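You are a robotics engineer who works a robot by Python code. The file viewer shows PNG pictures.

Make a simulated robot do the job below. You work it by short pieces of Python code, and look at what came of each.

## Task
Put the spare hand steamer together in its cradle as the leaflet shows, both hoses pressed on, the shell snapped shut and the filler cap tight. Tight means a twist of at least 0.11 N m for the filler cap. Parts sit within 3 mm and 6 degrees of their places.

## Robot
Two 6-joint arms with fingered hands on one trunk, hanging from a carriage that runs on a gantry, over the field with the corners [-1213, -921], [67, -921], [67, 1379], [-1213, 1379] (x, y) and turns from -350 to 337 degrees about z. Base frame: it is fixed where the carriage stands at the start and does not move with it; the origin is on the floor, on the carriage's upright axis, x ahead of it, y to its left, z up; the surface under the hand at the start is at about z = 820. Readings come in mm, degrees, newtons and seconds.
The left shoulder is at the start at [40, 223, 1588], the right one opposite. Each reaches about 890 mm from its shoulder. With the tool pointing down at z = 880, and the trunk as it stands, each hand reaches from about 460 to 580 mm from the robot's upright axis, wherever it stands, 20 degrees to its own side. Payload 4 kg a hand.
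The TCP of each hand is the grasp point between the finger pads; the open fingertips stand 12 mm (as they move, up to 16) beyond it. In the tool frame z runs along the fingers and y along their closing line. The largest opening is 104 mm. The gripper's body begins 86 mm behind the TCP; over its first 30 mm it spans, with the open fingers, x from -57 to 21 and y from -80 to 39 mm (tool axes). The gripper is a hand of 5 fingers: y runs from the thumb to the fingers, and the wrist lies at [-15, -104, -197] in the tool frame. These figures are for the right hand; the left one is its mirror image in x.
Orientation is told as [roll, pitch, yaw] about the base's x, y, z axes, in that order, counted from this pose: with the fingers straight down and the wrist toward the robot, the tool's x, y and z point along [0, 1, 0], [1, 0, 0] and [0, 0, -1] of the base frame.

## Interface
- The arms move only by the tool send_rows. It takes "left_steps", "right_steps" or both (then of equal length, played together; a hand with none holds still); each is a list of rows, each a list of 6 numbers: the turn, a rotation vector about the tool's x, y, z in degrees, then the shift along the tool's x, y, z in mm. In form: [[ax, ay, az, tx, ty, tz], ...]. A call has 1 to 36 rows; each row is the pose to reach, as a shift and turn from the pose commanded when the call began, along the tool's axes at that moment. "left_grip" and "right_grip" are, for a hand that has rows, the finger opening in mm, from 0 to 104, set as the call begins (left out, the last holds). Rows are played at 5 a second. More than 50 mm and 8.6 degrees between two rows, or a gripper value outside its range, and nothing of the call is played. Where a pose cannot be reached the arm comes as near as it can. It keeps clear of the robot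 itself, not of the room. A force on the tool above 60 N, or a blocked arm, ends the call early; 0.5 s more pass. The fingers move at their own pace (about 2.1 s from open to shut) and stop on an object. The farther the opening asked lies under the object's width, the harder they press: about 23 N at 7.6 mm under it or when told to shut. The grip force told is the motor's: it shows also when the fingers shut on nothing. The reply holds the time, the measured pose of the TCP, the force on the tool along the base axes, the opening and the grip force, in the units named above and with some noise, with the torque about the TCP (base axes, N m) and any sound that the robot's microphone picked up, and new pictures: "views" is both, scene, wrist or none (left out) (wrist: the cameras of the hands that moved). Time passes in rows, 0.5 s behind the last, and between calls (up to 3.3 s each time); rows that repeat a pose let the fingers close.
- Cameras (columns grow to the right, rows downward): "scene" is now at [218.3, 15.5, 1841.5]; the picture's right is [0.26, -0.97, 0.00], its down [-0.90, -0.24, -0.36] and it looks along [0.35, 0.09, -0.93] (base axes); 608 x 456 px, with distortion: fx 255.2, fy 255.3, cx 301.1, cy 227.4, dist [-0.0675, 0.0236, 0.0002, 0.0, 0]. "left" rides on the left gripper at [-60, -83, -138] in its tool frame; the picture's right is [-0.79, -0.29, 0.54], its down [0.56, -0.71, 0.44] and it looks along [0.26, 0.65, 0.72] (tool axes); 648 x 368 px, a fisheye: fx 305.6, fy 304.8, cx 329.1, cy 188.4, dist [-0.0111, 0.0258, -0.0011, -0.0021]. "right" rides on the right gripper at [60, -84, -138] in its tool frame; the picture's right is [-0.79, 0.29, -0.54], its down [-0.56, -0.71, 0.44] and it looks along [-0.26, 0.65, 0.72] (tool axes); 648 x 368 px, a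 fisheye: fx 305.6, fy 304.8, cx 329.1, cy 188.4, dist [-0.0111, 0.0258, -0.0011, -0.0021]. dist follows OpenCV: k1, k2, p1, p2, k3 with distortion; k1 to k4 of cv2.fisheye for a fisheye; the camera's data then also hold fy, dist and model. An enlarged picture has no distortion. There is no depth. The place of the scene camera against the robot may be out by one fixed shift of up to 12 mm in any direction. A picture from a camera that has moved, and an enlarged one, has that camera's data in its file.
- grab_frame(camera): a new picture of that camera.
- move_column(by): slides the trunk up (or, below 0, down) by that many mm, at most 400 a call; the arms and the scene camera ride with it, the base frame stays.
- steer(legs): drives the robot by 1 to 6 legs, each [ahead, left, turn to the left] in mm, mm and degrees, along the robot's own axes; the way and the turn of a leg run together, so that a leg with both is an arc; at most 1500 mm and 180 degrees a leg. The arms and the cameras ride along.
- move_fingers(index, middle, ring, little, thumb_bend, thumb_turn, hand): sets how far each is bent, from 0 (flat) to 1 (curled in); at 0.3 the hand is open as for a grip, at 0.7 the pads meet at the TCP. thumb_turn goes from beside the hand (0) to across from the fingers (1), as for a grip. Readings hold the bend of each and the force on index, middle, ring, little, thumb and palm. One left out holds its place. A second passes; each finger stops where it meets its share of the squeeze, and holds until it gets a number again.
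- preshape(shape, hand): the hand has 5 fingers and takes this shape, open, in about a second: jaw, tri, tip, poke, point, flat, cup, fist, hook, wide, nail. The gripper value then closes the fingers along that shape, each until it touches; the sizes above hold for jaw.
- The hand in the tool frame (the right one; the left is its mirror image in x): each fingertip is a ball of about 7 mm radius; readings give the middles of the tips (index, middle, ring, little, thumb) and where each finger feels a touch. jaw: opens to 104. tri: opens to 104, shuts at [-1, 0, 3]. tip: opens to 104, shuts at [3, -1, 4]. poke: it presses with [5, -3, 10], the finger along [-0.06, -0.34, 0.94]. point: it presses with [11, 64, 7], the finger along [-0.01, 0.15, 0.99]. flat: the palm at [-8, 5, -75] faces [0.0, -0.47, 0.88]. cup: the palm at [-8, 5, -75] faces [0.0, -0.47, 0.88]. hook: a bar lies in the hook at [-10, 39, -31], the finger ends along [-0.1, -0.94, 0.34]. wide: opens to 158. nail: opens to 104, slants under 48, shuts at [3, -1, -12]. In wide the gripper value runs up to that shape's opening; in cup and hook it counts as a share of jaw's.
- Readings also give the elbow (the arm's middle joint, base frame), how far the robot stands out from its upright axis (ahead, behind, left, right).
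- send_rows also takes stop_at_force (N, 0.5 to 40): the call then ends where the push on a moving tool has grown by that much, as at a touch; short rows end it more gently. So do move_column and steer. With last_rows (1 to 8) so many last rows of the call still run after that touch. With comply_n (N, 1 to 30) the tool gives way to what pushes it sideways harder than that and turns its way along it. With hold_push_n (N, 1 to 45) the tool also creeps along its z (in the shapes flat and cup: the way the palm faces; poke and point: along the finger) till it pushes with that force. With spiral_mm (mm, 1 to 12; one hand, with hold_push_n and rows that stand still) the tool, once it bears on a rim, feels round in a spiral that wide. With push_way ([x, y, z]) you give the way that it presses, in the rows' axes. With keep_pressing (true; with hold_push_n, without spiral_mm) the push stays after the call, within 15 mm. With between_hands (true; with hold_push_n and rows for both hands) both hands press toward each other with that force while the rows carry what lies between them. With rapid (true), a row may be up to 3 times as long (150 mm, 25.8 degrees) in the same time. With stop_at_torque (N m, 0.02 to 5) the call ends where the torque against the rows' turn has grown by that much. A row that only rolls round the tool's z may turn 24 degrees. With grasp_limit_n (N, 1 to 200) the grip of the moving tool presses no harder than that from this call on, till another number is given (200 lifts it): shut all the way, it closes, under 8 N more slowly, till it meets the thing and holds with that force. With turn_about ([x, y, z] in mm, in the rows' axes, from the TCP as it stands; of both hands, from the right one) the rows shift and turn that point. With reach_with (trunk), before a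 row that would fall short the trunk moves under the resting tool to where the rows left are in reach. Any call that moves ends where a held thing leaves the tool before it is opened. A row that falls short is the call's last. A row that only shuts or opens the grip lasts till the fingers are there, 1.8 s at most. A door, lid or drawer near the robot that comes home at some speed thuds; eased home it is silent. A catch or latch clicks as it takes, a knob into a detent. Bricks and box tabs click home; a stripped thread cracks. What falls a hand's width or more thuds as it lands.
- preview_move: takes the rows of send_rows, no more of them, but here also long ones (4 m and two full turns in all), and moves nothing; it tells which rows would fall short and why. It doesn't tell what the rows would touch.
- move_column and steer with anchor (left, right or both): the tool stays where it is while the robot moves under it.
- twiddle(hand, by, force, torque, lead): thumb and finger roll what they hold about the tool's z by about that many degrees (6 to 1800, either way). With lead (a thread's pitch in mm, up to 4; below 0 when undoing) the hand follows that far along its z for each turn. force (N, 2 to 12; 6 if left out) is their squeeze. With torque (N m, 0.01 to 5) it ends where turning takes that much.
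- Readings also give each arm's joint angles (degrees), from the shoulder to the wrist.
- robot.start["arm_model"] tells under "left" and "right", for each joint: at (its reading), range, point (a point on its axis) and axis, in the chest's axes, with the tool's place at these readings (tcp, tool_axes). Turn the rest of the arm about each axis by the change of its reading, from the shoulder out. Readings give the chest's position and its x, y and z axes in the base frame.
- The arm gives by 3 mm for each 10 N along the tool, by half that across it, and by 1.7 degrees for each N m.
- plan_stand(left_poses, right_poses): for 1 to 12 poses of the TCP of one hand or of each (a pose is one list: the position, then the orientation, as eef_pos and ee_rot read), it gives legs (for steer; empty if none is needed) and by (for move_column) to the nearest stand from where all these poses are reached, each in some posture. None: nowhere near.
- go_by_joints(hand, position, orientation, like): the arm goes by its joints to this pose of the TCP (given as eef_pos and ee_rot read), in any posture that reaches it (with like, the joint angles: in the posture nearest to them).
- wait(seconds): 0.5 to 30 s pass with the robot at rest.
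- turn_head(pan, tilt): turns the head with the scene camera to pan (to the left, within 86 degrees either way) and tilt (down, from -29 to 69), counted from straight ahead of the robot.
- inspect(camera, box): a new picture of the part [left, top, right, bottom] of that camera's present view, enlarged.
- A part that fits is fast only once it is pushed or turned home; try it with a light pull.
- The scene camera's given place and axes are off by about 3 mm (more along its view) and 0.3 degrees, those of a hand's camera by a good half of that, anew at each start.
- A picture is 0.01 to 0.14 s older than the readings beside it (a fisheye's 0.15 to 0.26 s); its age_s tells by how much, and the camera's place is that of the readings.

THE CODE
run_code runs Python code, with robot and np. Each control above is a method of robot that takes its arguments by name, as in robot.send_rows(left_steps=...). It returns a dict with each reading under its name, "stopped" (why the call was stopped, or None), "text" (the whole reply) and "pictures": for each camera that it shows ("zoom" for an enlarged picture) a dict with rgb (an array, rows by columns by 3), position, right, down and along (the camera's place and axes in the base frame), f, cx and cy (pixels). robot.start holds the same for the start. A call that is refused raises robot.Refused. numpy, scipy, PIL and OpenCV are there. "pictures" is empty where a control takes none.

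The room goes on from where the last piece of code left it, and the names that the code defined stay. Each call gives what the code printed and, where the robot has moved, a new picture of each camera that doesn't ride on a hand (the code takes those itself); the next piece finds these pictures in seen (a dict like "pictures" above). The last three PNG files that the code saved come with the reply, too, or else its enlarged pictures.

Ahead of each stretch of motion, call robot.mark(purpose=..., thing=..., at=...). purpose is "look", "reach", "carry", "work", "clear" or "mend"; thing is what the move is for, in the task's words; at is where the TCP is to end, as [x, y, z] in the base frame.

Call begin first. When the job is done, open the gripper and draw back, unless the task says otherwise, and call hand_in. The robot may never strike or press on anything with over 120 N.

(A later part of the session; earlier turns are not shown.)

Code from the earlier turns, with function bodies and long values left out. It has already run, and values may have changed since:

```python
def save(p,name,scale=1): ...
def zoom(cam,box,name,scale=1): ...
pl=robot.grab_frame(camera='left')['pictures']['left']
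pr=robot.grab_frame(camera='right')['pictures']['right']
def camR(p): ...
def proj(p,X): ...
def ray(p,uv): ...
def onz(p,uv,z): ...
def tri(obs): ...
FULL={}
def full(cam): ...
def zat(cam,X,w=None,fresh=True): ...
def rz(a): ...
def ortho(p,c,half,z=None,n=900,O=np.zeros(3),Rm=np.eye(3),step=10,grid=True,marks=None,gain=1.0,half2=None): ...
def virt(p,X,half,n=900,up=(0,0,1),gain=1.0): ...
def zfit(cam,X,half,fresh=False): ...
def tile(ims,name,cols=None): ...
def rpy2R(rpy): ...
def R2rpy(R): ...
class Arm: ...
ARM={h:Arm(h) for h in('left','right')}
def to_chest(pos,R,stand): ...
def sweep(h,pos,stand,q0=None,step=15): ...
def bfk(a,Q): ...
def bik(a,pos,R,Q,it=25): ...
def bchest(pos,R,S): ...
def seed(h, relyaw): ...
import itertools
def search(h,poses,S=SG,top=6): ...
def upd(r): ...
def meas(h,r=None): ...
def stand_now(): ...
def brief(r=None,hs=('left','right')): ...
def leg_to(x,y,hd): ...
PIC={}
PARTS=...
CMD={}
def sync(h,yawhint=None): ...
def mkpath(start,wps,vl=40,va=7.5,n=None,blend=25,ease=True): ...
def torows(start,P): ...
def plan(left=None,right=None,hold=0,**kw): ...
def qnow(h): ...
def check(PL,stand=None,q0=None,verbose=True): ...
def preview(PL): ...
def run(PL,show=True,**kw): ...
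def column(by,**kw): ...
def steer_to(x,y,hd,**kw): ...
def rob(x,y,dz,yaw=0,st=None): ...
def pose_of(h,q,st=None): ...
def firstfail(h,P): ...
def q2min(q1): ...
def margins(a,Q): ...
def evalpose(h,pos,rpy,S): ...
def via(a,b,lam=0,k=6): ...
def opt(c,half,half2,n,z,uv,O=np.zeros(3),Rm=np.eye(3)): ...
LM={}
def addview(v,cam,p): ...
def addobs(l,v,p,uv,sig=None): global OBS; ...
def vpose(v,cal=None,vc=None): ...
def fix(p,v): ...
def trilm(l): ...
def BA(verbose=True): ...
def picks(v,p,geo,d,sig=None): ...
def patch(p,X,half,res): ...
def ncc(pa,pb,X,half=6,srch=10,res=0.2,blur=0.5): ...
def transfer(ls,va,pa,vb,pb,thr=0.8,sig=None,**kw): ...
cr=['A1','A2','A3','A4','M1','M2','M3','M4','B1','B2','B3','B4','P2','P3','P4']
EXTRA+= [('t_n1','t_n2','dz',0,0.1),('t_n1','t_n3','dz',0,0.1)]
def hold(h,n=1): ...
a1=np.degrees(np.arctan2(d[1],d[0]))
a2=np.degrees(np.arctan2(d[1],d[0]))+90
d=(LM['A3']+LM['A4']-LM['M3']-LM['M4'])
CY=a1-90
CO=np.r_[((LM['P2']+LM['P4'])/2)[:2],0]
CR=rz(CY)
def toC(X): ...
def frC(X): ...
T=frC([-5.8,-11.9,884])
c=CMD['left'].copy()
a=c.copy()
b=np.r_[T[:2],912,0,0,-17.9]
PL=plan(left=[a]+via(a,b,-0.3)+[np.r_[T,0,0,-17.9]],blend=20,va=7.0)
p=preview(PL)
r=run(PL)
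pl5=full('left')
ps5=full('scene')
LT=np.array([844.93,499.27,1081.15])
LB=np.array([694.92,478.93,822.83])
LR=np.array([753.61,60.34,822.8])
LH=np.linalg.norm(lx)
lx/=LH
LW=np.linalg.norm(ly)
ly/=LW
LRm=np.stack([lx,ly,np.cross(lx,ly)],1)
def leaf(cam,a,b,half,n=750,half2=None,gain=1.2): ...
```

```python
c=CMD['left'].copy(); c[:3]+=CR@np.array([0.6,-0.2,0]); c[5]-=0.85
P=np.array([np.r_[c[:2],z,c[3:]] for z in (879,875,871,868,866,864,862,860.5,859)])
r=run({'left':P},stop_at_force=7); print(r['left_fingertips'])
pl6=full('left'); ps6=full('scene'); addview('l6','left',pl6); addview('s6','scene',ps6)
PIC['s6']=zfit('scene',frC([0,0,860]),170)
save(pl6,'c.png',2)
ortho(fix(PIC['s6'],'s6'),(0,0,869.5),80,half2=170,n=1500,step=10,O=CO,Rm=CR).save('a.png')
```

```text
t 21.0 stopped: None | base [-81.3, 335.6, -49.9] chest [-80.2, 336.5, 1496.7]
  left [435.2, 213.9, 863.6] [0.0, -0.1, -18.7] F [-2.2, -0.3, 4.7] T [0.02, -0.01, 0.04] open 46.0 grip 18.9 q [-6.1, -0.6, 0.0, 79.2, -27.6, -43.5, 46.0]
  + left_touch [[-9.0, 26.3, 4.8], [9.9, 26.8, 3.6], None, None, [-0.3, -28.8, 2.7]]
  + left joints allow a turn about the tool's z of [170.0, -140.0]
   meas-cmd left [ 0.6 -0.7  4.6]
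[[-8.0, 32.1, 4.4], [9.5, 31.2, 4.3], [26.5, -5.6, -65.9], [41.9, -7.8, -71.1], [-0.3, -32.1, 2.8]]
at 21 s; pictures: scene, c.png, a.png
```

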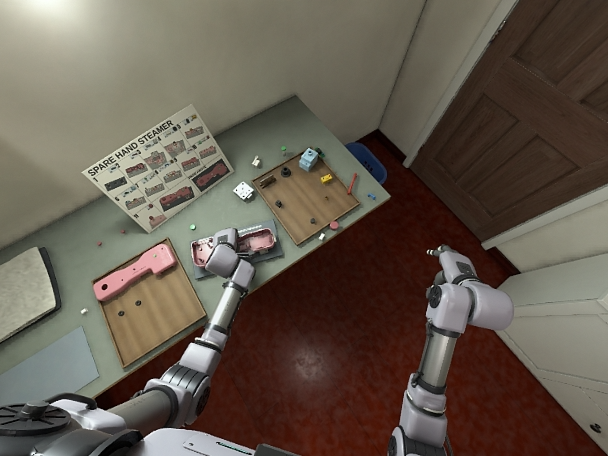

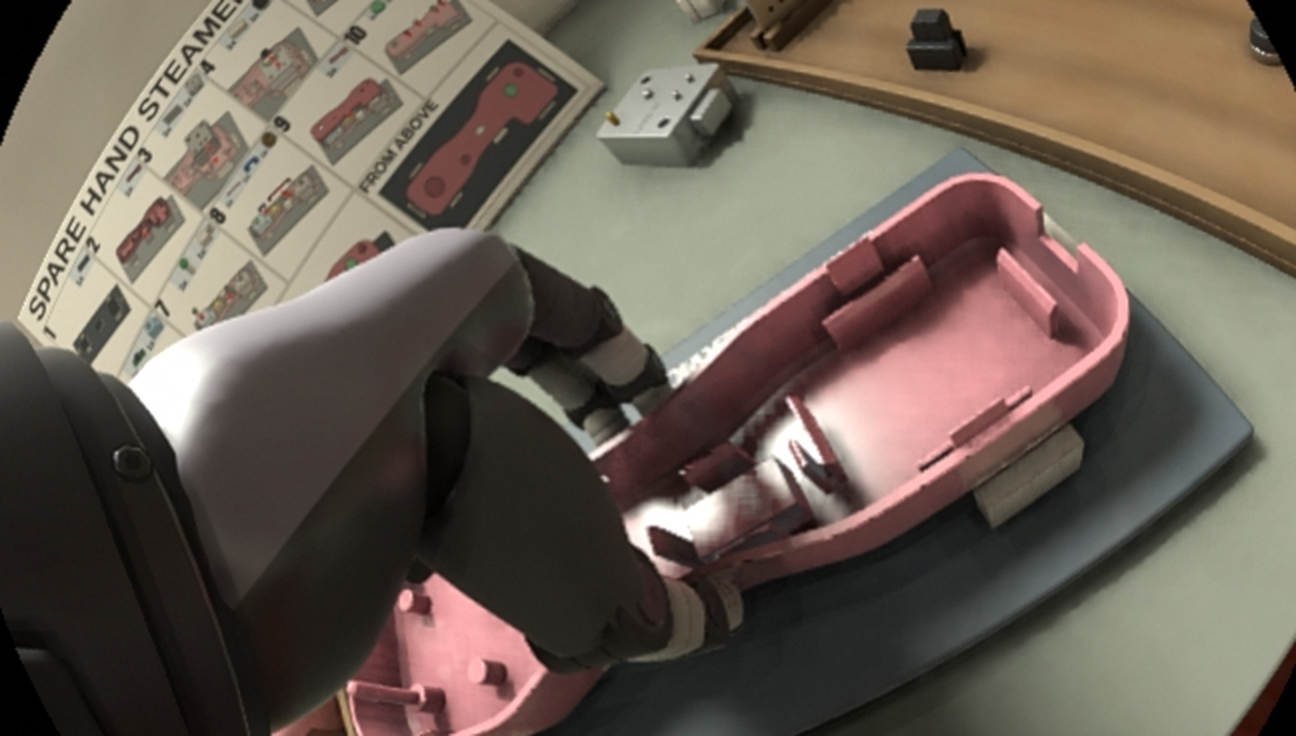

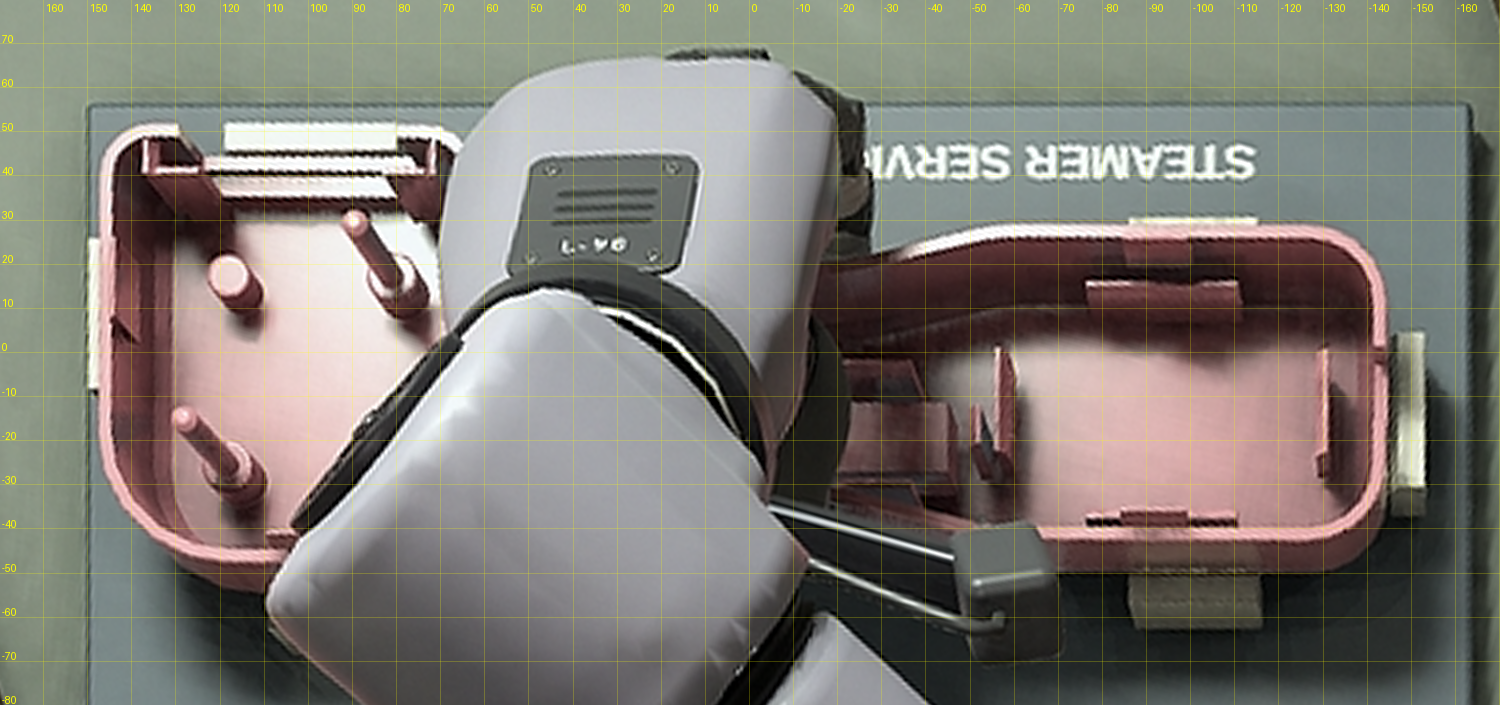

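```python
S5=np.array(list(itertools.product([-150,-100,-50,0,60],range(-250,500,25),range(0,81,10),[1380,1440,1497])),float)
def cp(x,y,z): return tuple(frC([x,y,z]))
JOBS={
'plate':[((622,-30,850),cp(46,103,872),[(0,161),(180,-19),(0,-19)])],
'boiler':[((632,76,845),cp(3,105,875),[(-76,71)])],
'fuse':[((291,-70,832),cp(22,112,884),[(23,-19),(23,161)])],
'thermo':[((363,-80,836),cp(-5,108,886),[(0,-19),(0,71),(-45,30)])],
'cord':[((503,-10,840),cp(-6,-143,875),[(10,-19),(10,161),(-80,71),(100,71)])],
'pump':[((487,-238,845),cp(-12,-30,878),[(-8,159),(-98,71)])],
'pcb':[((615,-298,836),cp(-14,32,876),[(90,-19),(0,-109),(-90,-199)])],
'tank':[((597,-232,865),cp(-6,-100,885),[(18,-19)])],
'filter':[((692,-165,865),cp(-6,-105,905),[(0,-19),(-30,30)])],
'trigger':[((720,-38,840),cp(18,30,875),[(33,161),(-57,71),(-147,-19)])],
'red':[((403,-312,840),cp(-15,35,895),[(33,-19)])],
'blue':[((317,-345,836),cp(-15,-55,895),[(-70,-19),(110,161),(110,-19)])],
'spring':[((412,-185,832),cp(12,58,882),[(0,-19),(0,71)])]}
RES={}
for k,[(a,b,ys)] in JOBS.items():
    for y0,y1 in ys:
        m=np.minimum(evalpose('right',a,(0,0,y0),S5)[0],evalpose('right',b,(0,0,y1),S5)[0])
        RES[k,y0,y1]=m; o=np.argsort(-m)[:1]
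        s=''
        for hd in (10,30,50):
            mm=np.where(S5[:,2]==hd,m,-100); i=mm.argmax(); s+=' | %s %.0f'%(S5[i].astype(int),mm[i])
        print(k,y0,y1,S5[o[0]].astype(int),'%.0f'%m[o[0]],s)
```

```text
plate 0 161 [  60    0   70 1497] 28  | [  60  450   10 1497] 14 | [  60  200   30 1497] 15 | [  60  100   50 1497] 22
plate 180 -19 [   0  -50   80 1440] 28  | [-150 -250   10 1380] -99 | [-150 -250   30 1380] -99 | [  60  325   50 1380] 10
plate 0 -19 [-150   25   60 1380] 30  | [   0  475   10 1440] 2 | [-100  400   30 1380] 20 | [-150  150   50 1380] 24
boiler -76 71 [   0  375   30 1440] 37  | [  60  475   10 1380] 30 | [   0  375   30 1440] 37 | [   0  225   50 1497] 33
fuse 23 -19 [-100  475   20 1497] 18  | [-150  450   10 1497] 12 | [-150  175   30 1440] 7 | [-150   25   50 1380] 15
fuse 23 161 [   0    0   70 1497] 10  | [  60  450   10 1497] 7 | [   0  125   30 1380] 8 | [ -50   50   50 1380] 5
thermo 0 -19 [-150  -25   60 1380] 21  | [-150  450   10 1497] 6 | [-150  475   30 1497] 7 | [-150   75   50 1440] 15
thermo 0 71 [-150  -75   60 1380] 31  | [-150  400   10 1380] 23 | [-150  225   30 1380] 23 | [-150   25   50 1440] 28
thermo -45 30 [-150  450   20 1380] 33  | [-150  475   10 1380] 20 | [-150  375   30 1440] 31 | [-150  200   50 1497] 28
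cord 10 -19 [ -50  475    0 1380] 37  | [-100  400   10 1380] 34 | [-150  250   30 1380] 29 | [-150  100   50 1380] 29
cord 10 161 [   0 -150   80 1497] 37  | [ -50  200   10 1497] 11 | [-100   50   30 1497] 17 | [-100 -100   50 1497] 23
cord -80 71 [   0  450   10 1440] 42  | [   0  450   10 1440] 42 | [-100  275   30 1440] 32 | [-100   50   50 1497] 28
cord 100 71 [-150 -250   70 1380] 41  | [  60  275   10 1497] 32 | [   0  200   30 1497] 35 | [-150  -50   50 1380] 38
pump -8 159 [   0 -125   60 1497] 24  | [-100  200   10 1380] 8 | [-100  100   30 1440] 15 | [ -50  -25   50 1497] 19
pump -98 71 [-100  225   40 1440] 39  | [  60  375   10 1440] 32 | [ -50  275   30 1440] 37 | [-150  125   50 1440] 35
pcb 90 -19 [-100 -150   60 1380] 13  | [-150 -250   10 1380] -99 | [-150 -250   30 1380] -99 | [-100 -100   50 1380] 2
pcb 0 -109 [-100  150   30 1380] 6  | [-150 -250   10 1380] -99 | [-100  150   30 1380] 6 | [-100  125   50 1440] 3
pcb -90 -199 [-150 -250    0 1380] -99  | [-150 -250   10 1380] -99 | [-150 -250   30 1380] -99 | [-150 -250   50 1380] -99
tank 18 -19 [ -50  300   30 1380] 23  | [  60  375   10 1380] 5 | [ -50  300   30 1380] 23 | [-150  125   50 1440] 10
filter 0 -19 [-100 -250   80 1440] 24  | [  60  400   10 1380] 12 | [ -50  275   30 1380] 17 | [-150   75   50 1380] 19
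filter -30 30 [-150 -200   80 1380] 40  | [  60  325   10 1440] 21 | [   0  250   30 1440] 22 | [-100   75   50 1440] 26
trigger 33 161 [  60 -250   80 1380] 24  | [   0  175   10 1380] -5 | [ -50   75   30 1380] 12 | [   0  -25   50 1440] 19
trigger -57 71 [   0  -25   70 1440] 36  | [  60  375   10 1380] 20 | [  60  300   30 1440] 30 | [   0  150   50 1440] 35
trigger -147 -19 [  60  300   60 1380] 11  | [-150 -250   10 1380] -99 | [-150 -250   30 1380] -99 | [  60  300   50 1380] 6
red 33 -19 [-150  125   40 1497] 4  | [-150 -250   10 1380] -99 | [-150  100   30 1497] -2 | [ -50 -150   50 1380] -2
blue -70 -19 [-150  375   20 1380] 25  | [-100  425   10 1380] 18 | [-150  300   30 1440] 21 | [-150  100   50 1497] 18
blue 110 161 [-100    0   60 1497] 19  | [-100  125   10 1380] 4 | [-100   50   30 1440] 12 | [-100    0   50 1497] 19
blue 110 -19 [-150  -25   60 1497] 18  | [-150 -250   10 1380] -99 | [-150  150   30 1380] -6 | [-150  125   50 1380] 16
spring 0 -19 [-150  425   20 1380] 17  | [ -50  475   10 1380] 7 | [-150  375   30 1440] 5 | [-150   25   50 1440] 15
spring 0 71 [ -50 -250   70 1380] 28  | [-150  400   10 1380] 25 | [-150  150   30 1380] 19 | [-150  -50   50 1380] 26
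at 21 s; pictures: none, as the robot has not moved
```

```python
robot.mark(purpose='clear',thing='lower shell',at=[float(x) for x in frC([30,170,970])])
c=CMD['left'].copy(); c[2]=862.5
r=run({'left':np.array([c,c])},left_grip=72)
a=c.copy(); a[2]=915
PL=plan(left=[a,np.r_[frC([30,170,970]),0,0,-30]]); check(PL); p=preview(PL); assert 'every row' in p['text']
r=run(PL)
pl7=full('left'); ps7=full('scene'); addview('l7','left',pl7); addview('s7','scene',ps7)
save(pl7,'c.png',2)
def tiles(tag,cam,half=60):
    for n,y in (('H',105),('N',35),('P',-35),('T',-105)): PIC[tag+n]=zfit(cam,frC([0,y,860]),half)
    PIC[tag]=zfit(cam,frC([0,0,850]),185)
tiles('l7','left'); tiles('s7','scene')
ortho(fix(PIC['l7'],'l7'),(0,0,869.5),80,half2=170,n=1500,step=10,O=CO,Rm=CR).save('a.png')
ortho(fix(PIC['s7'],'s7'),(0,0,869.5),80,half2=170,n=1500,step=10,O=CO,Rm=CR).save('b.png')
```

```text
t 21.9 stopped: None | base [-81.2, 335.6, -49.9] chest [-80.2, 336.5, 1496.6]
  left [434.9, 214.3, 864.1] [0.0, -0.1, -18.7] F [-0.2, 0.5, 0.1] T [0.01, -0.01, 0.0] open 53.9 grip 0.1 q [-6.2, -0.5, 0.0, 79.5, -27.4, -43.6, 45.8]
  + left joints allow a turn about the tool's z of [170.0, -140.0]
   meas-cmd left [ 0.3 -0.3  1.6]
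left rows 9 margins [ 40.  13.  40. 137.  29. 127.] err 0.0 maxdq 8 qend [-26.  40. 104.  12. -44.  42.] elbow [ 226.  659. 1245.] wrist [ 444.  441. 1167.]
preview: every row is in reach
left fingertips at the last pose, as now bent (base frame): [[554.0, 350.0, 967.0], [563.0, 367.0, 967.0], [537.0, 402.0, 1037.0], [543.0, 416.0, 1042.0], [497.0, 393.0, 968.0]]
t 24.2 stopped: None | base [-81.2, 335.6, -49.9] chest [-80.1, 336.6, 1496.6]
  left [527.3, 376.5, 971.6] [-0.2, -0.4, -30.2] F [-0.3, 0.2, -0.2] T [-0.02, 0.02, 0.02] open 71.8 grip 0.1 q [-26.1, 39.8, 0.0, 103.9, 11.7, -43.7, 42.2]
  + left joints allow a turn about the tool's z of [140.0, -120.0]
   meas-cmd left [0.3 1.  1.6]
at 24 s; pictures: scene, c.png, a.png, b.png
```

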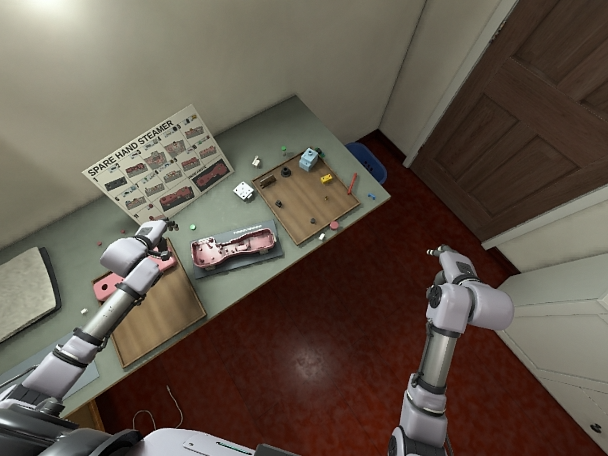

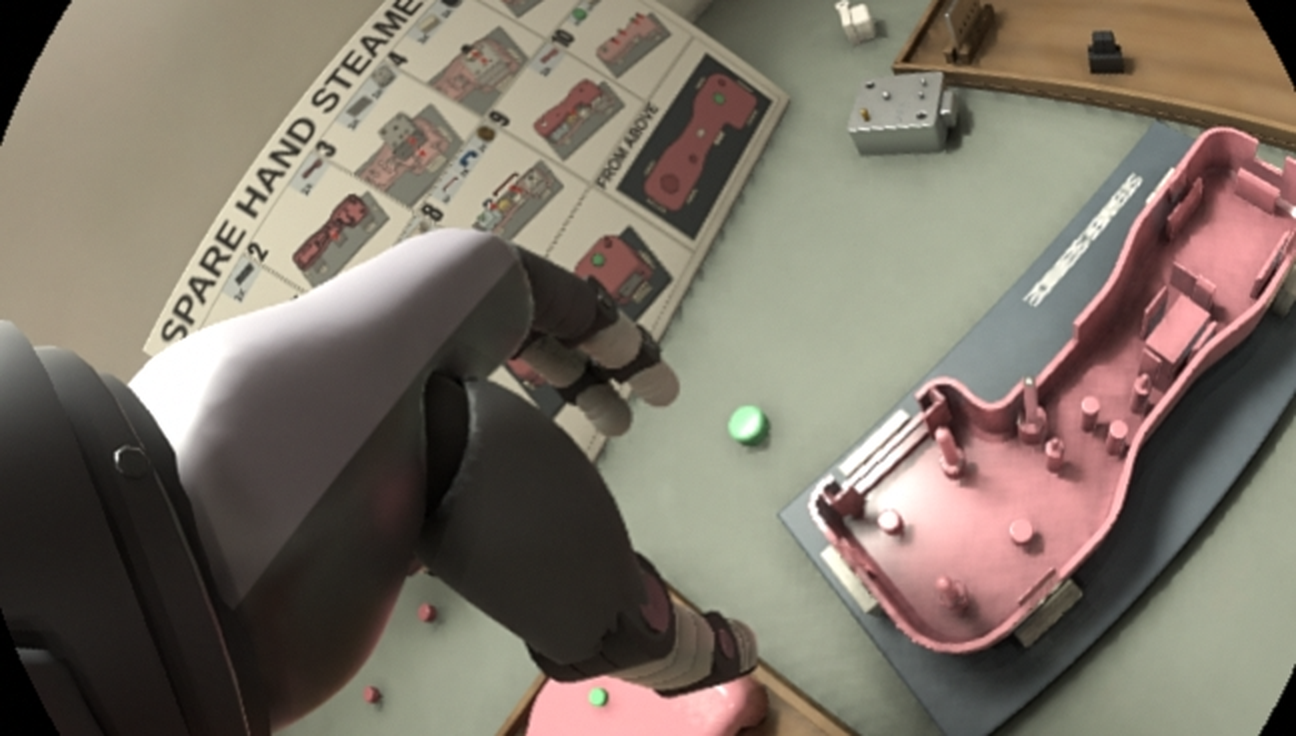

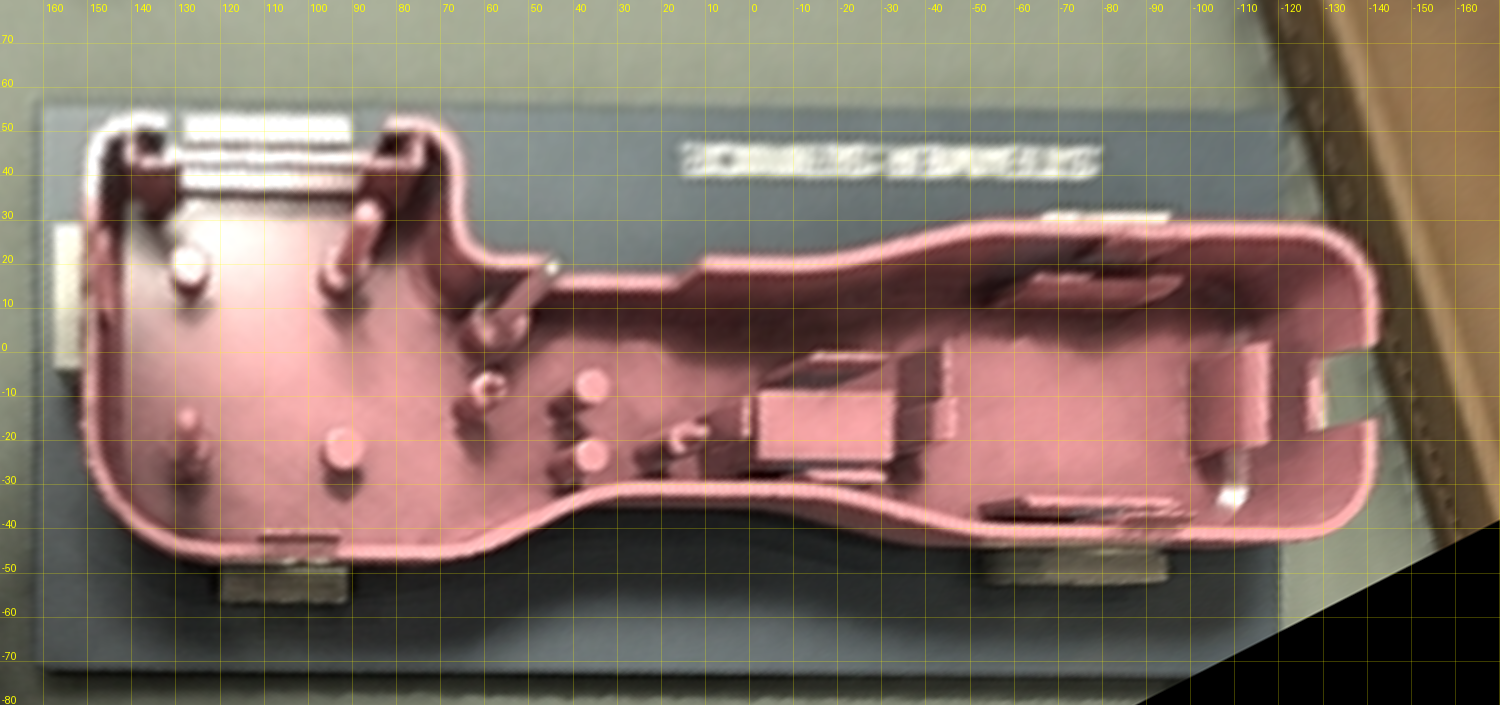

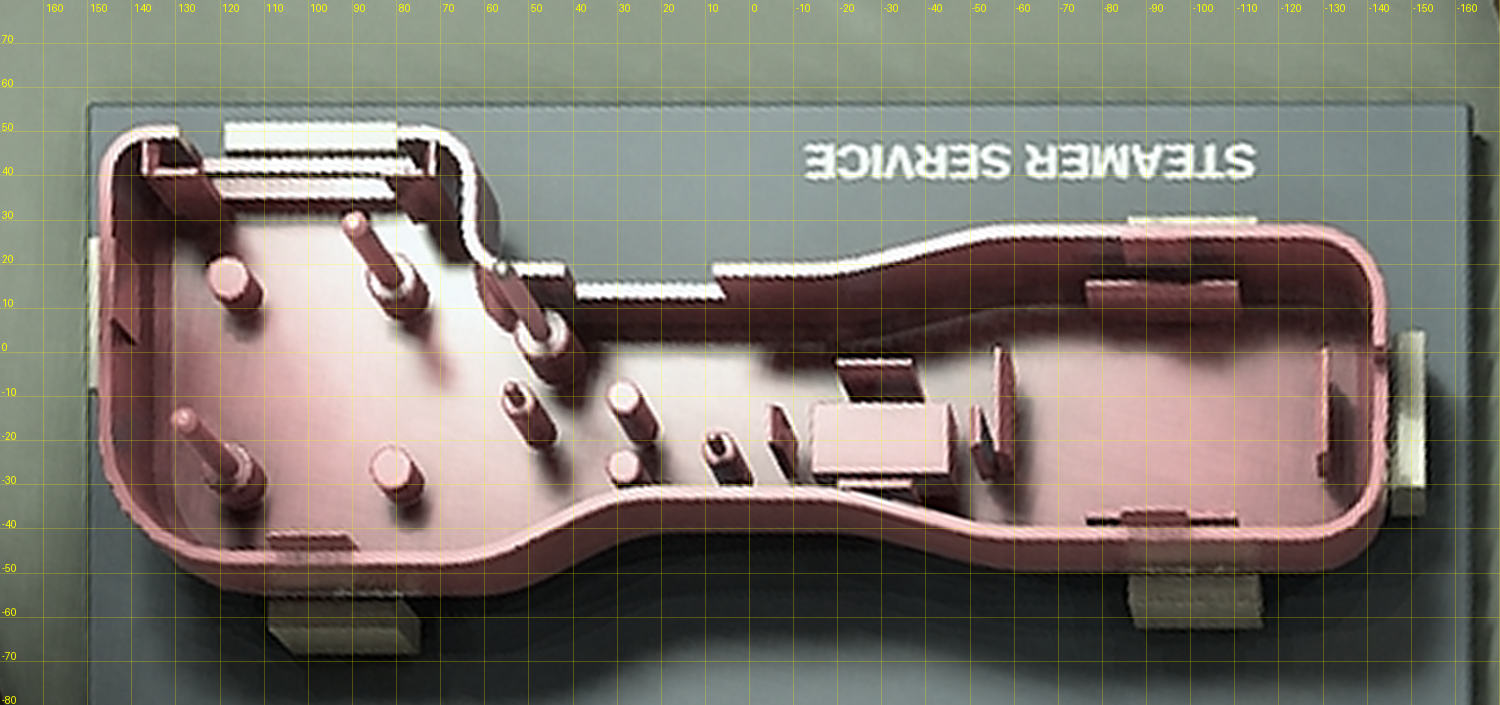

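```python
GEO={}
def co(name,v,c,half,z,n=750,half2=None,step=10,gain=1.0,marks=None,pic=None):
    """ortho in cradle frame; remembers geometry under name"""
    p=fix(pic if pic is not None else PIC[name],v); h2=half2 or half
    GEO[name]=(v,p,(c,half,h2,n,z))
    mk=None
    if marks is not None:
        mk=[toC(onz(p,proj(p,X)[0],z)) for X in marks]
    return ortho(p,(c[0],c[1],z),half,half2=h2,n=n,step=step,O=CO,Rm=CR,gain=gain,marks=mk)
def cpick(name,d,sig=None):
    v,p,g=GEO[name]
    for l,uv in d.items(): addobs(l,v,p,proj(p,opt(*g,uv,O=CO,Rm=CR))[0],sig)
def cpt(name,uv):
    v,p,g=GEO[name]; return opt(*g,uv)
tile([co('l7H','l7',(3,105),52,869.5),co('s7H','s7',(3,105),52,869.5),co('l7N','l7',(-5,30),45,869.5),co('s7N','s7',(-5,30),45,869.5)],'a.png',2)
tile([co('l7P','l7',(-6,-25),45,869.5),co('s7P','s7',(-6,-25),45,869.5),co('l7T','l7',(-6,-105),48,869.5),co('s7T','s7',(-6,-105),48,869.5)],'b.png',2)
```

```text
at 24 s; pictures: a.png, b.png
```

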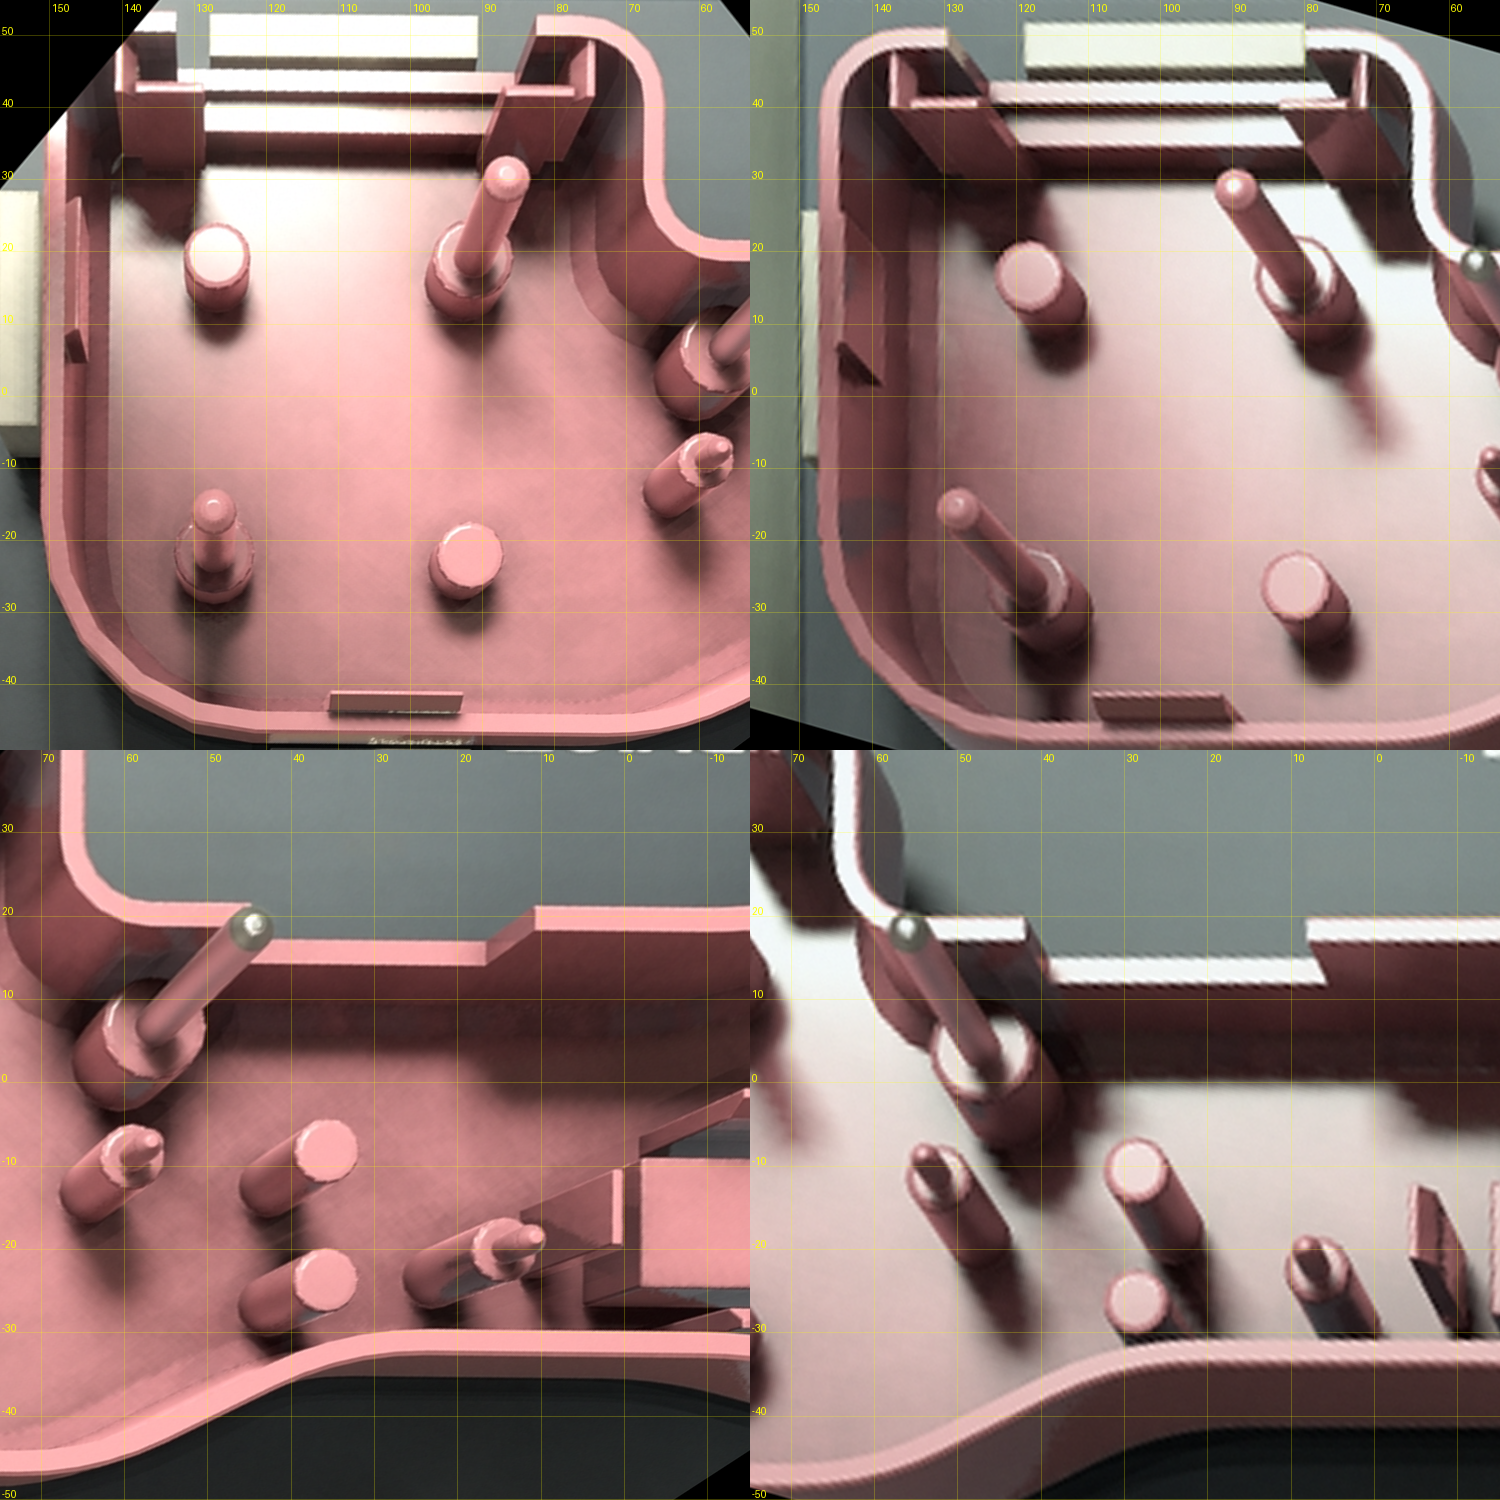

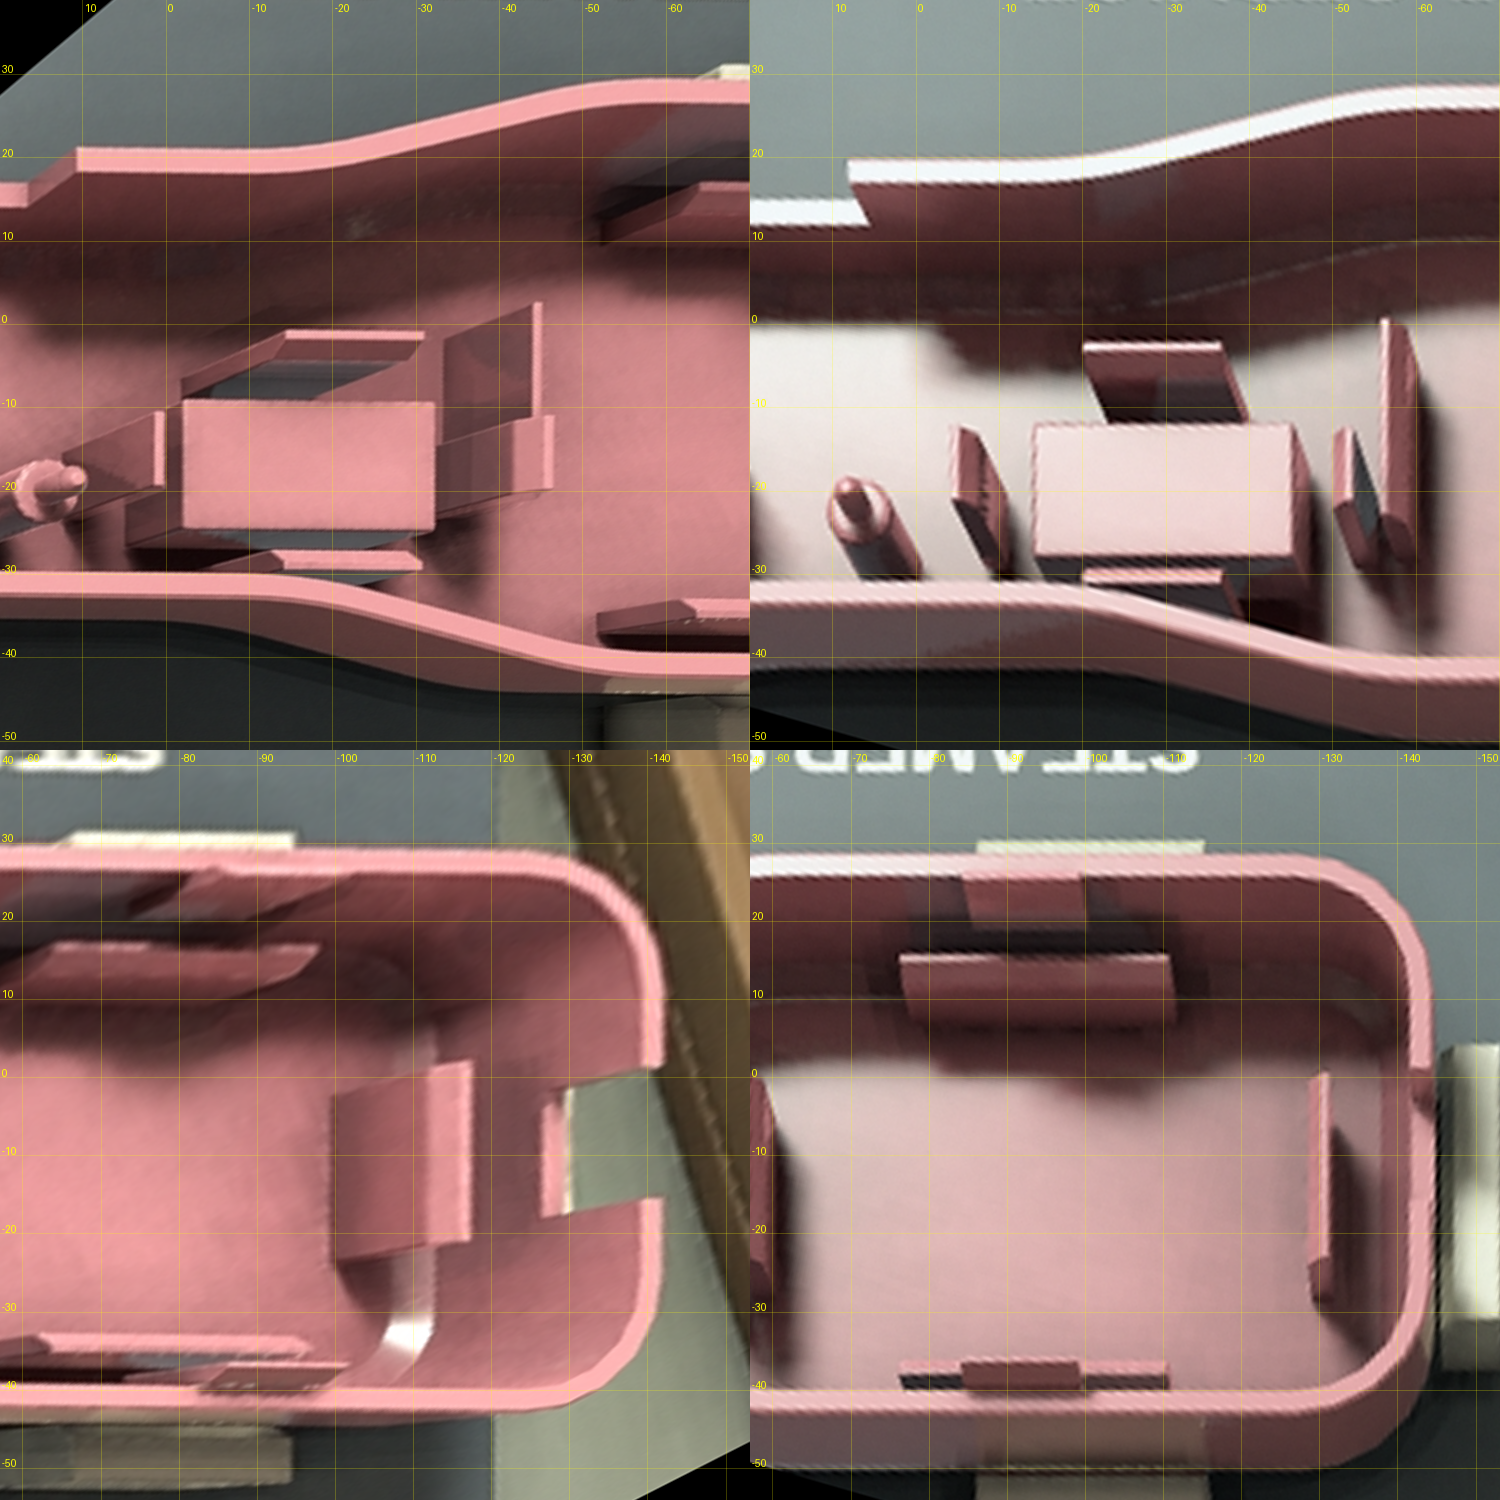

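```python
cpick('l7H',dict(bp1=(217,255),bp2=(470,555),bpinA=(507,175),bpinB=(214,508),wL=(176,13),wR=(537,16),rL=(203,91),rR=(507,95),cl1=(331,692),cl2=(462,692)),0.2)
cpick('s7H',dict(bp1=(280,275),bp2=(545,586),bpinA=(485,186),bpinB=(207,507),wL=(197,28),wR=(555,29),rL=(228,106),rR=(530,107),cl1=(342,692),cl2=(473,693)),0.25)
cpick('l7N',dict(np1=(326,400),np2=(326,529),ppA=(150,390),ppB=(535,487),tpin=(252,178),tn1=(535,156),tn2=(486,215)),0.2)
cpick('s7N',dict(np1=(386,418),np2=(386,550),ppA=(177,405),ppB=(555,496),tpin=(157,181),tn1=(556,168),tn2=(576,233)),0.25)
cpick('l7P',dict(q1=(183,400),q2=(434,402),q3=(434,530),q4=(184,528),fr1=(286,334),fr2=(424,335),br1=(284,563),br2=(422,565),hr1=(160,411),hr2=(160,486),tr1=(549,417),tr2=(549,489),kr1=(538,303)),0.25)
cpick('s7P',dict(q1=(284,424),q2=(541,424),q3=(541,555),q4=(285,554),fr1=(333,346),fr2=(471,346),br1=(333,577),br2=(471,577),hr1=(205,427),hr2=(205,500),tr1=(600,428),tr2=(600,500),kr1=(635,319)),0.3)
cpick('l7T',dict(er1=(468,311),er2=(467,491),cn1=(663,316),cn2=(663,447),kf1=(57,195),kf2=(319,196)),0.3)
cpick('s7T',dict(er1=(576,323),er2=(576,508),cn1=(681,318),cn2=(681,448),kf1=(150,207),kf2=(418,207)),0.3)
TX=[]
for i,y in enumerate((-15,-35,-58,-80,-105)):
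    LM['TX%d'%i]=frC([60,y,832.5]); TX.append('TX%d'%i); EXTRA.append(('P2','TX%d'%i,'dz',0,0.1))
transfer(TX,'l1',PIC['l1_cradle'],'s1',PIC['s1_cradle'],half=7,srch=5)
transfer(TX,'s1',PIC['s1_cradle'],'s2',PIC['s2_cradle'],half=7,srch=5)
transfer(TX,'s1',PIC['s1_cradle'],'s0',PIC['s0_cradle'],half=7,srch=5,thr=0.7)
transfer(TX+['P2','P3','P4'],'s2',PIC['s2_cradle'],'s7',PIC['s7'],half=7,srch=5)
PIC['l7X']=zfit('left',frC([60,-60,832]),75)
transfer(TX,'l1',PIC['l1_cradle'],'l7',PIC['l7X'],half=7,srch=6,thr=0.7)
for a,b in [('wL','wR'),('wL','tn1'),('wL','cn1'),('wL','cn2'),('bp1','bp2'),('np1','np2'),('q1','q2'),('q1','q3'),('q1','q4'),('bpinA','bpinB'),('ppA','ppB')]: EXTRA.append((a,b,'dz',0,0.15))
BA(2)
SH=['bp1','bp2','bpinA','bpinB','wL','wR','rL','rR','cl1','cl2','np1','np2','ppA','ppB','tpin','tn1','tn2','q1','q2','q3','q4','fr1','fr2','br1','br2','hr1','hr2','tr1','tr2','kr1','er1','er2','cn1','cn2','kf1','kf2']
for l in SH+['A1','P2']: print(l,toC(LM[l]))
```

```text
l1 -> s1 [('TX0', [0.0, 0.5], 0.96), ('TX1', [0.1, 0.5], 0.97), ('TX2', [0.1, 0.5], 0.96), ('TX3', [0.1, 0.5], 0.97), ('TX4', [0.1, 0.5], 0.96)]
s1 -> s2 [('TX0', [0.0, 0.0], 0.99), ('TX1', [0.0, 0.0], 0.99), ('TX2', [0.1, 0.0], 0.99), ('TX3', [0.0, 0.0], 1.0), ('TX4', [0.0, 0.0], 0.99)]
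s1 -> s0 [('TX0', [-0.4, 0.7], 0.95), ('TX1', [-0.4, 0.7], 0.95), ('TX2', [-0.4, 0.6], 0.95), ('TX3', [-0.4, 0.6], 0.93), ('TX4', [-0.4, 0.7], 0.96)]
s2 -> s7 [('TX0', [-0.6, -0.1], 0.99), ('TX1', [-0.6, -0.1], 0.99), ('TX2', [-0.6, -0.1], 0.99), ('TX3', [-0.7, -0.1], 0.99), ('TX4', [-0.6, -0.1], 0.98), ('P2', [-0.7, -0.0], 0.99), ('P3', [-0.5, 0.0], 0.99), ('P4', [-0.8, 0.1], 0.97)]
l1 -> l7 [('TX0', [1.1, 3.6], 0.96), ('TX1', [0.9, 3.7], 0.96), ('TX2', [0.8, 3.8], 0.98), ('TX3', [0.7, 3.9], 0.99), ('TX4', [0.5, 4.0], 0.98)]
rms/sig 0.45 bad [('P3', 'l1', np.float64(2.3)), ('P2', 'l1', np.float64(2.2)), ('P4', 'l1', np.float64(2.0)), ('P4', 's7', np.float64(1.7)), ('A4', 'l0', np.float64(1.6)), ('P4', 's0', np.float64(1.5))]
scene [-6.73 -2.76  8.23 -0.02  0.19  0.11]
left [ 2.1  -0.88 -1.96  0.09  0.13 -0.01]
right [0. 0. 0. 0. 0. 0.]
l0 [-0.03  0.4  -0.1   0.03  0.01  0.04]
l1 [ 0.54  0.99  0.29  0.1  -0.01 -0.15]
l2 [-0.31  0.43  0.13  0.02  0.02 -0.02]
l7 [-0.76 -1.23 -0.28 -0.13  0.    0.1 ]
s0 [-0.4  -0.82  0.18 -0.04  0.02 -0.  ]
s1 [ 0.37  0.13 -0.13  0.   -0.02  0.02]
s2 [ 0.34  0.02 -0.22 -0.01 -0.01  0.02]
s7 [ 0.23  0.09  0.12  0.01 -0.01 -0.04]
bp1 [ 24.88 124.01 852.41]
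bp2 [-19.46  86.39 852.42]
bpinA [ 24.86  86.17 882.8 ]
bpinB [-18.94 124.41 882.8 ]
wL [ 52.2  129.84 869.99]
wR [ 51.97  79.94 870.  ]
rL [ 42.1  126.08 868.37]
rR [ 41.55  83.83 868.89]
cl1 [-42.05 108.44 875.09]
cl2 [-41.89  90.58 874.12]
np1 [ -6.7   30.28 862.46]
np2 [-22.68  30.28 862.46]
ppA [ -7.48  54.1  869.82]
ppB [-18.83   8.17 869.86]
tpin [  9.7   50.32 893.83]
tn1 [ 20.75   8.14 869.98]
tn2 [ 17.91   8.12 857.18]
q1 [ -6.31 -11.94 856.7 ]
q2 [ -6.43 -43.56 856.71]
q3 [-22.56 -43.56 856.72]
q4 [-22.38 -12.07 856.69]
fr1 [ -0.28 -19.51 865.75]
fr2 [ -0.39 -36.24 865.96]
br1 [-28.18 -19.41 865.58]
br2 [-28.36 -36.14 865.83]
hr1 [ -9.88  -4.04 865.86]
hr2 [-18.94  -4.02 865.99]
tr1 [-10.24 -51.77 865.61]
tr2 [-19.01 -51.75 865.67]
kr1 [  5.56 -55.26 858.84]
er1 [   5.32 -131.03  858.93]
er2 [ -18.74 -130.97  858.88]
cn1 [   1.71 -144.83  869.98]
cn2 [ -15.03 -144.81  869.99]
kf1 [ 20.5  -75.66 859.15]
kf2 [  20.38 -110.53  859.4 ]
A1 [ 39.21 129.86 837.79]
P2 [  74.   -164.19  831.32]
at 24 s; pictures: 191_zoom.png
```

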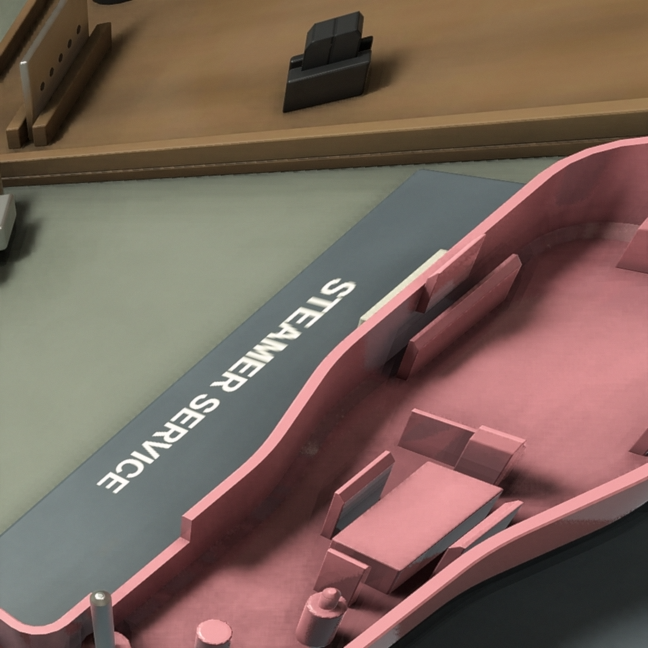

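```python
m=np.minimum(RES['plate',0,161],RES['boiler',-76,71]); 
for i in np.argsort(-m)[:8]: print(S5[i],RES['plate',0,161][i].round(),RES['boiler',-76,71][i].round())
ks=[('fuse',23,-19),('thermo',0,71),('cord',-80,71),('pump',-98,71),('tank',18,-19),('filter',-30,30),('trigger',-57,71),('blue',-70,-19),('spring',0,71),('boiler',-76,71)]
M=np.stack([RES[k] for k in ks],1); sc=np.minimum(M,20).sum(1)
for i in np.argsort(-sc)[:6]: print(S5[i],M[i].round())
# waiting pose for the left hand
CAMT={h:(lambda p,G:(G[1].T@(p['position']-G[0]),G[1].T@camR(p)))(pp,GG) for h,pp,GG in (('left',pl,meas('left',robot.start)),('right',pr,meas('right',robot.start)))}
print(CAMT)
def camat(h,pose):
    R=rpy2R(pose[3:]); q=dict(FULL[h]); q['position']=pose[:3]+R@CAMT[h][0]; q['right'],q['down'],q['along']=(R@CAMT[h][1]).T; return q
rng=np.random.default_rng(0); a=ARM['left']
Q=np.stack([rng.uniform(-20,60,300000),rng.uniform(-10,15,300000),rng.uniform(40,125,300000),rng.uniform(-100,100,300000),rng.uniform(-100,-20,300000),rng.uniform(-100,100,300000)],1)
t,R,P,A=bfk(a,Q); ok=margins(a,Q).min(1)>10
cpos=t+R@CAMT['left'][0]; cR=R@CAMT['left'][1]; score=np.zeros(len(Q))
for st in ([40,100,50,1497],[-130,100,50,1440]):
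    for X in (frC([10,130,870]),frC([0,-130,870])):
        x,_=to_chest(X,np.eye(3),st); c=np.einsum('nji,nj->ni',cR,x-cpos); D=np.linalg.norm(c,axis=1)
        th=np.arccos(c[:,2]/D); rr=np.hypot(c[:,0],c[:,1]); u=329+305*th*c[:,0]/rr; v=188+305*th*c[:,1]/rr
        ok&=(u>385)&(u<600)&(v>30)&(v<290); score+=D/4
ok&=(t[:,2]>-480)&(t[:,1]>60)
score[~ok]=1e9
for i in np.argsort(score)[:8]: print(Q[i].round(),t[i].round(),R2rpy(R[i]).round(),cpos[i].round(),score[i].round())
```

```text
[  60.   50.   70. 1497.] 21.0 21.0
[  60.   25.   70. 1497.] 24.0 20.0
[   0.   50.   70. 1497.] 20.0 27.0
[  60.  -25.   80. 1497.] 20.0 20.0
[   0.    0.   80. 1497.] 20.0 23.0
[  60.  -75.   80. 1497.] 22.0 20.0
[ -50.   25.   70. 1440.] 19.0 21.0
[  60.  -50.   80. 1497.] 23.0 19.0
[   0.  -75.   70. 1497.] [ 4. 11. 16.  1. -0.  8. 11. -0. 13.  3.]
[ -50.  -50.   60. 1440.] [  9.  18.  10.   9.  -4.   9.  -2.  -3.  13. -13.]
[   0.  -50.   60. 1440.] [ -2.   7.   8.   5. -12.  -5.  17. -14.  10.  12.]
[   0.  -75.   60. 1440.] [ -7.   3.   8.   7. -14.  -8.  14. -15.  12.  10.]
[ -50.  -25.   50. 1380.] [  2.   6.   4.   6. -16.  -6.  13. -18.  10.   8.]
[   0.  -25.   70. 1497.] [ 11.  16.  16.   1. -99.  12.  21.   2.   9.  22.]
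{'left': (array([ -60.6 ,  -82.76, -138.74]), array([[-0.79,  0.56,  0.26],
       [-0.29, -0.71,  0.65],
       [ 0.54,  0.43,  0.72]])), 'right': (array([  62.94,  -84.4 , -138.39]), array([[-0.79, -0.56, -0.26],
       [ 0.29, -0.71,  0.65],
       [-0.54,  0.44,  0.72]]))}
[ 35.  -8.  64.  35. -89. -32.] [ 561.   64. -458.] [-28.   4. -48.] [ 520.  126. -302.] 548.0
[  5.   7.  91.  91. -76. -96.] [ 460.   63. -454.] [ 19. -47. -91.] [ 360.  203. -438.] 549.0
[ -8.   5. 103.  81. -64. -44.] [ 401.   63. -472.] [-42. -31. -31.] [ 301.  179. -392.] 551.0
[ 32.  -8.  69.  27. -99. -10.] [ 522.   83. -458.] [-35.  22. -37.] [ 523.  120. -290.] 551.0
[ 35.  -7.  64.  37. -88. -43.] [ 573.   63. -455.] [-21.  -3. -56.] [ 517.  134. -307.] 552.0
[  7.  -1.  97.  53. -82.  -8.] [ 456.   61. -461.] [-48.  -1. -27.] [ 409.  157. -325.] 552.0
[  5.  -3. 104.  47. -87. -27.] [ 442.   79. -459.] [-30. -10. -41.] [ 373.  161. -324.] 557.0
[ 30.  -6.  71.  32. -97. -14.] [ 522.   89. -463.] [-35.  16. -38.] [ 511.  137. -297.] 558.0
at 24 s; pictures: none, as the robot has not moved
```

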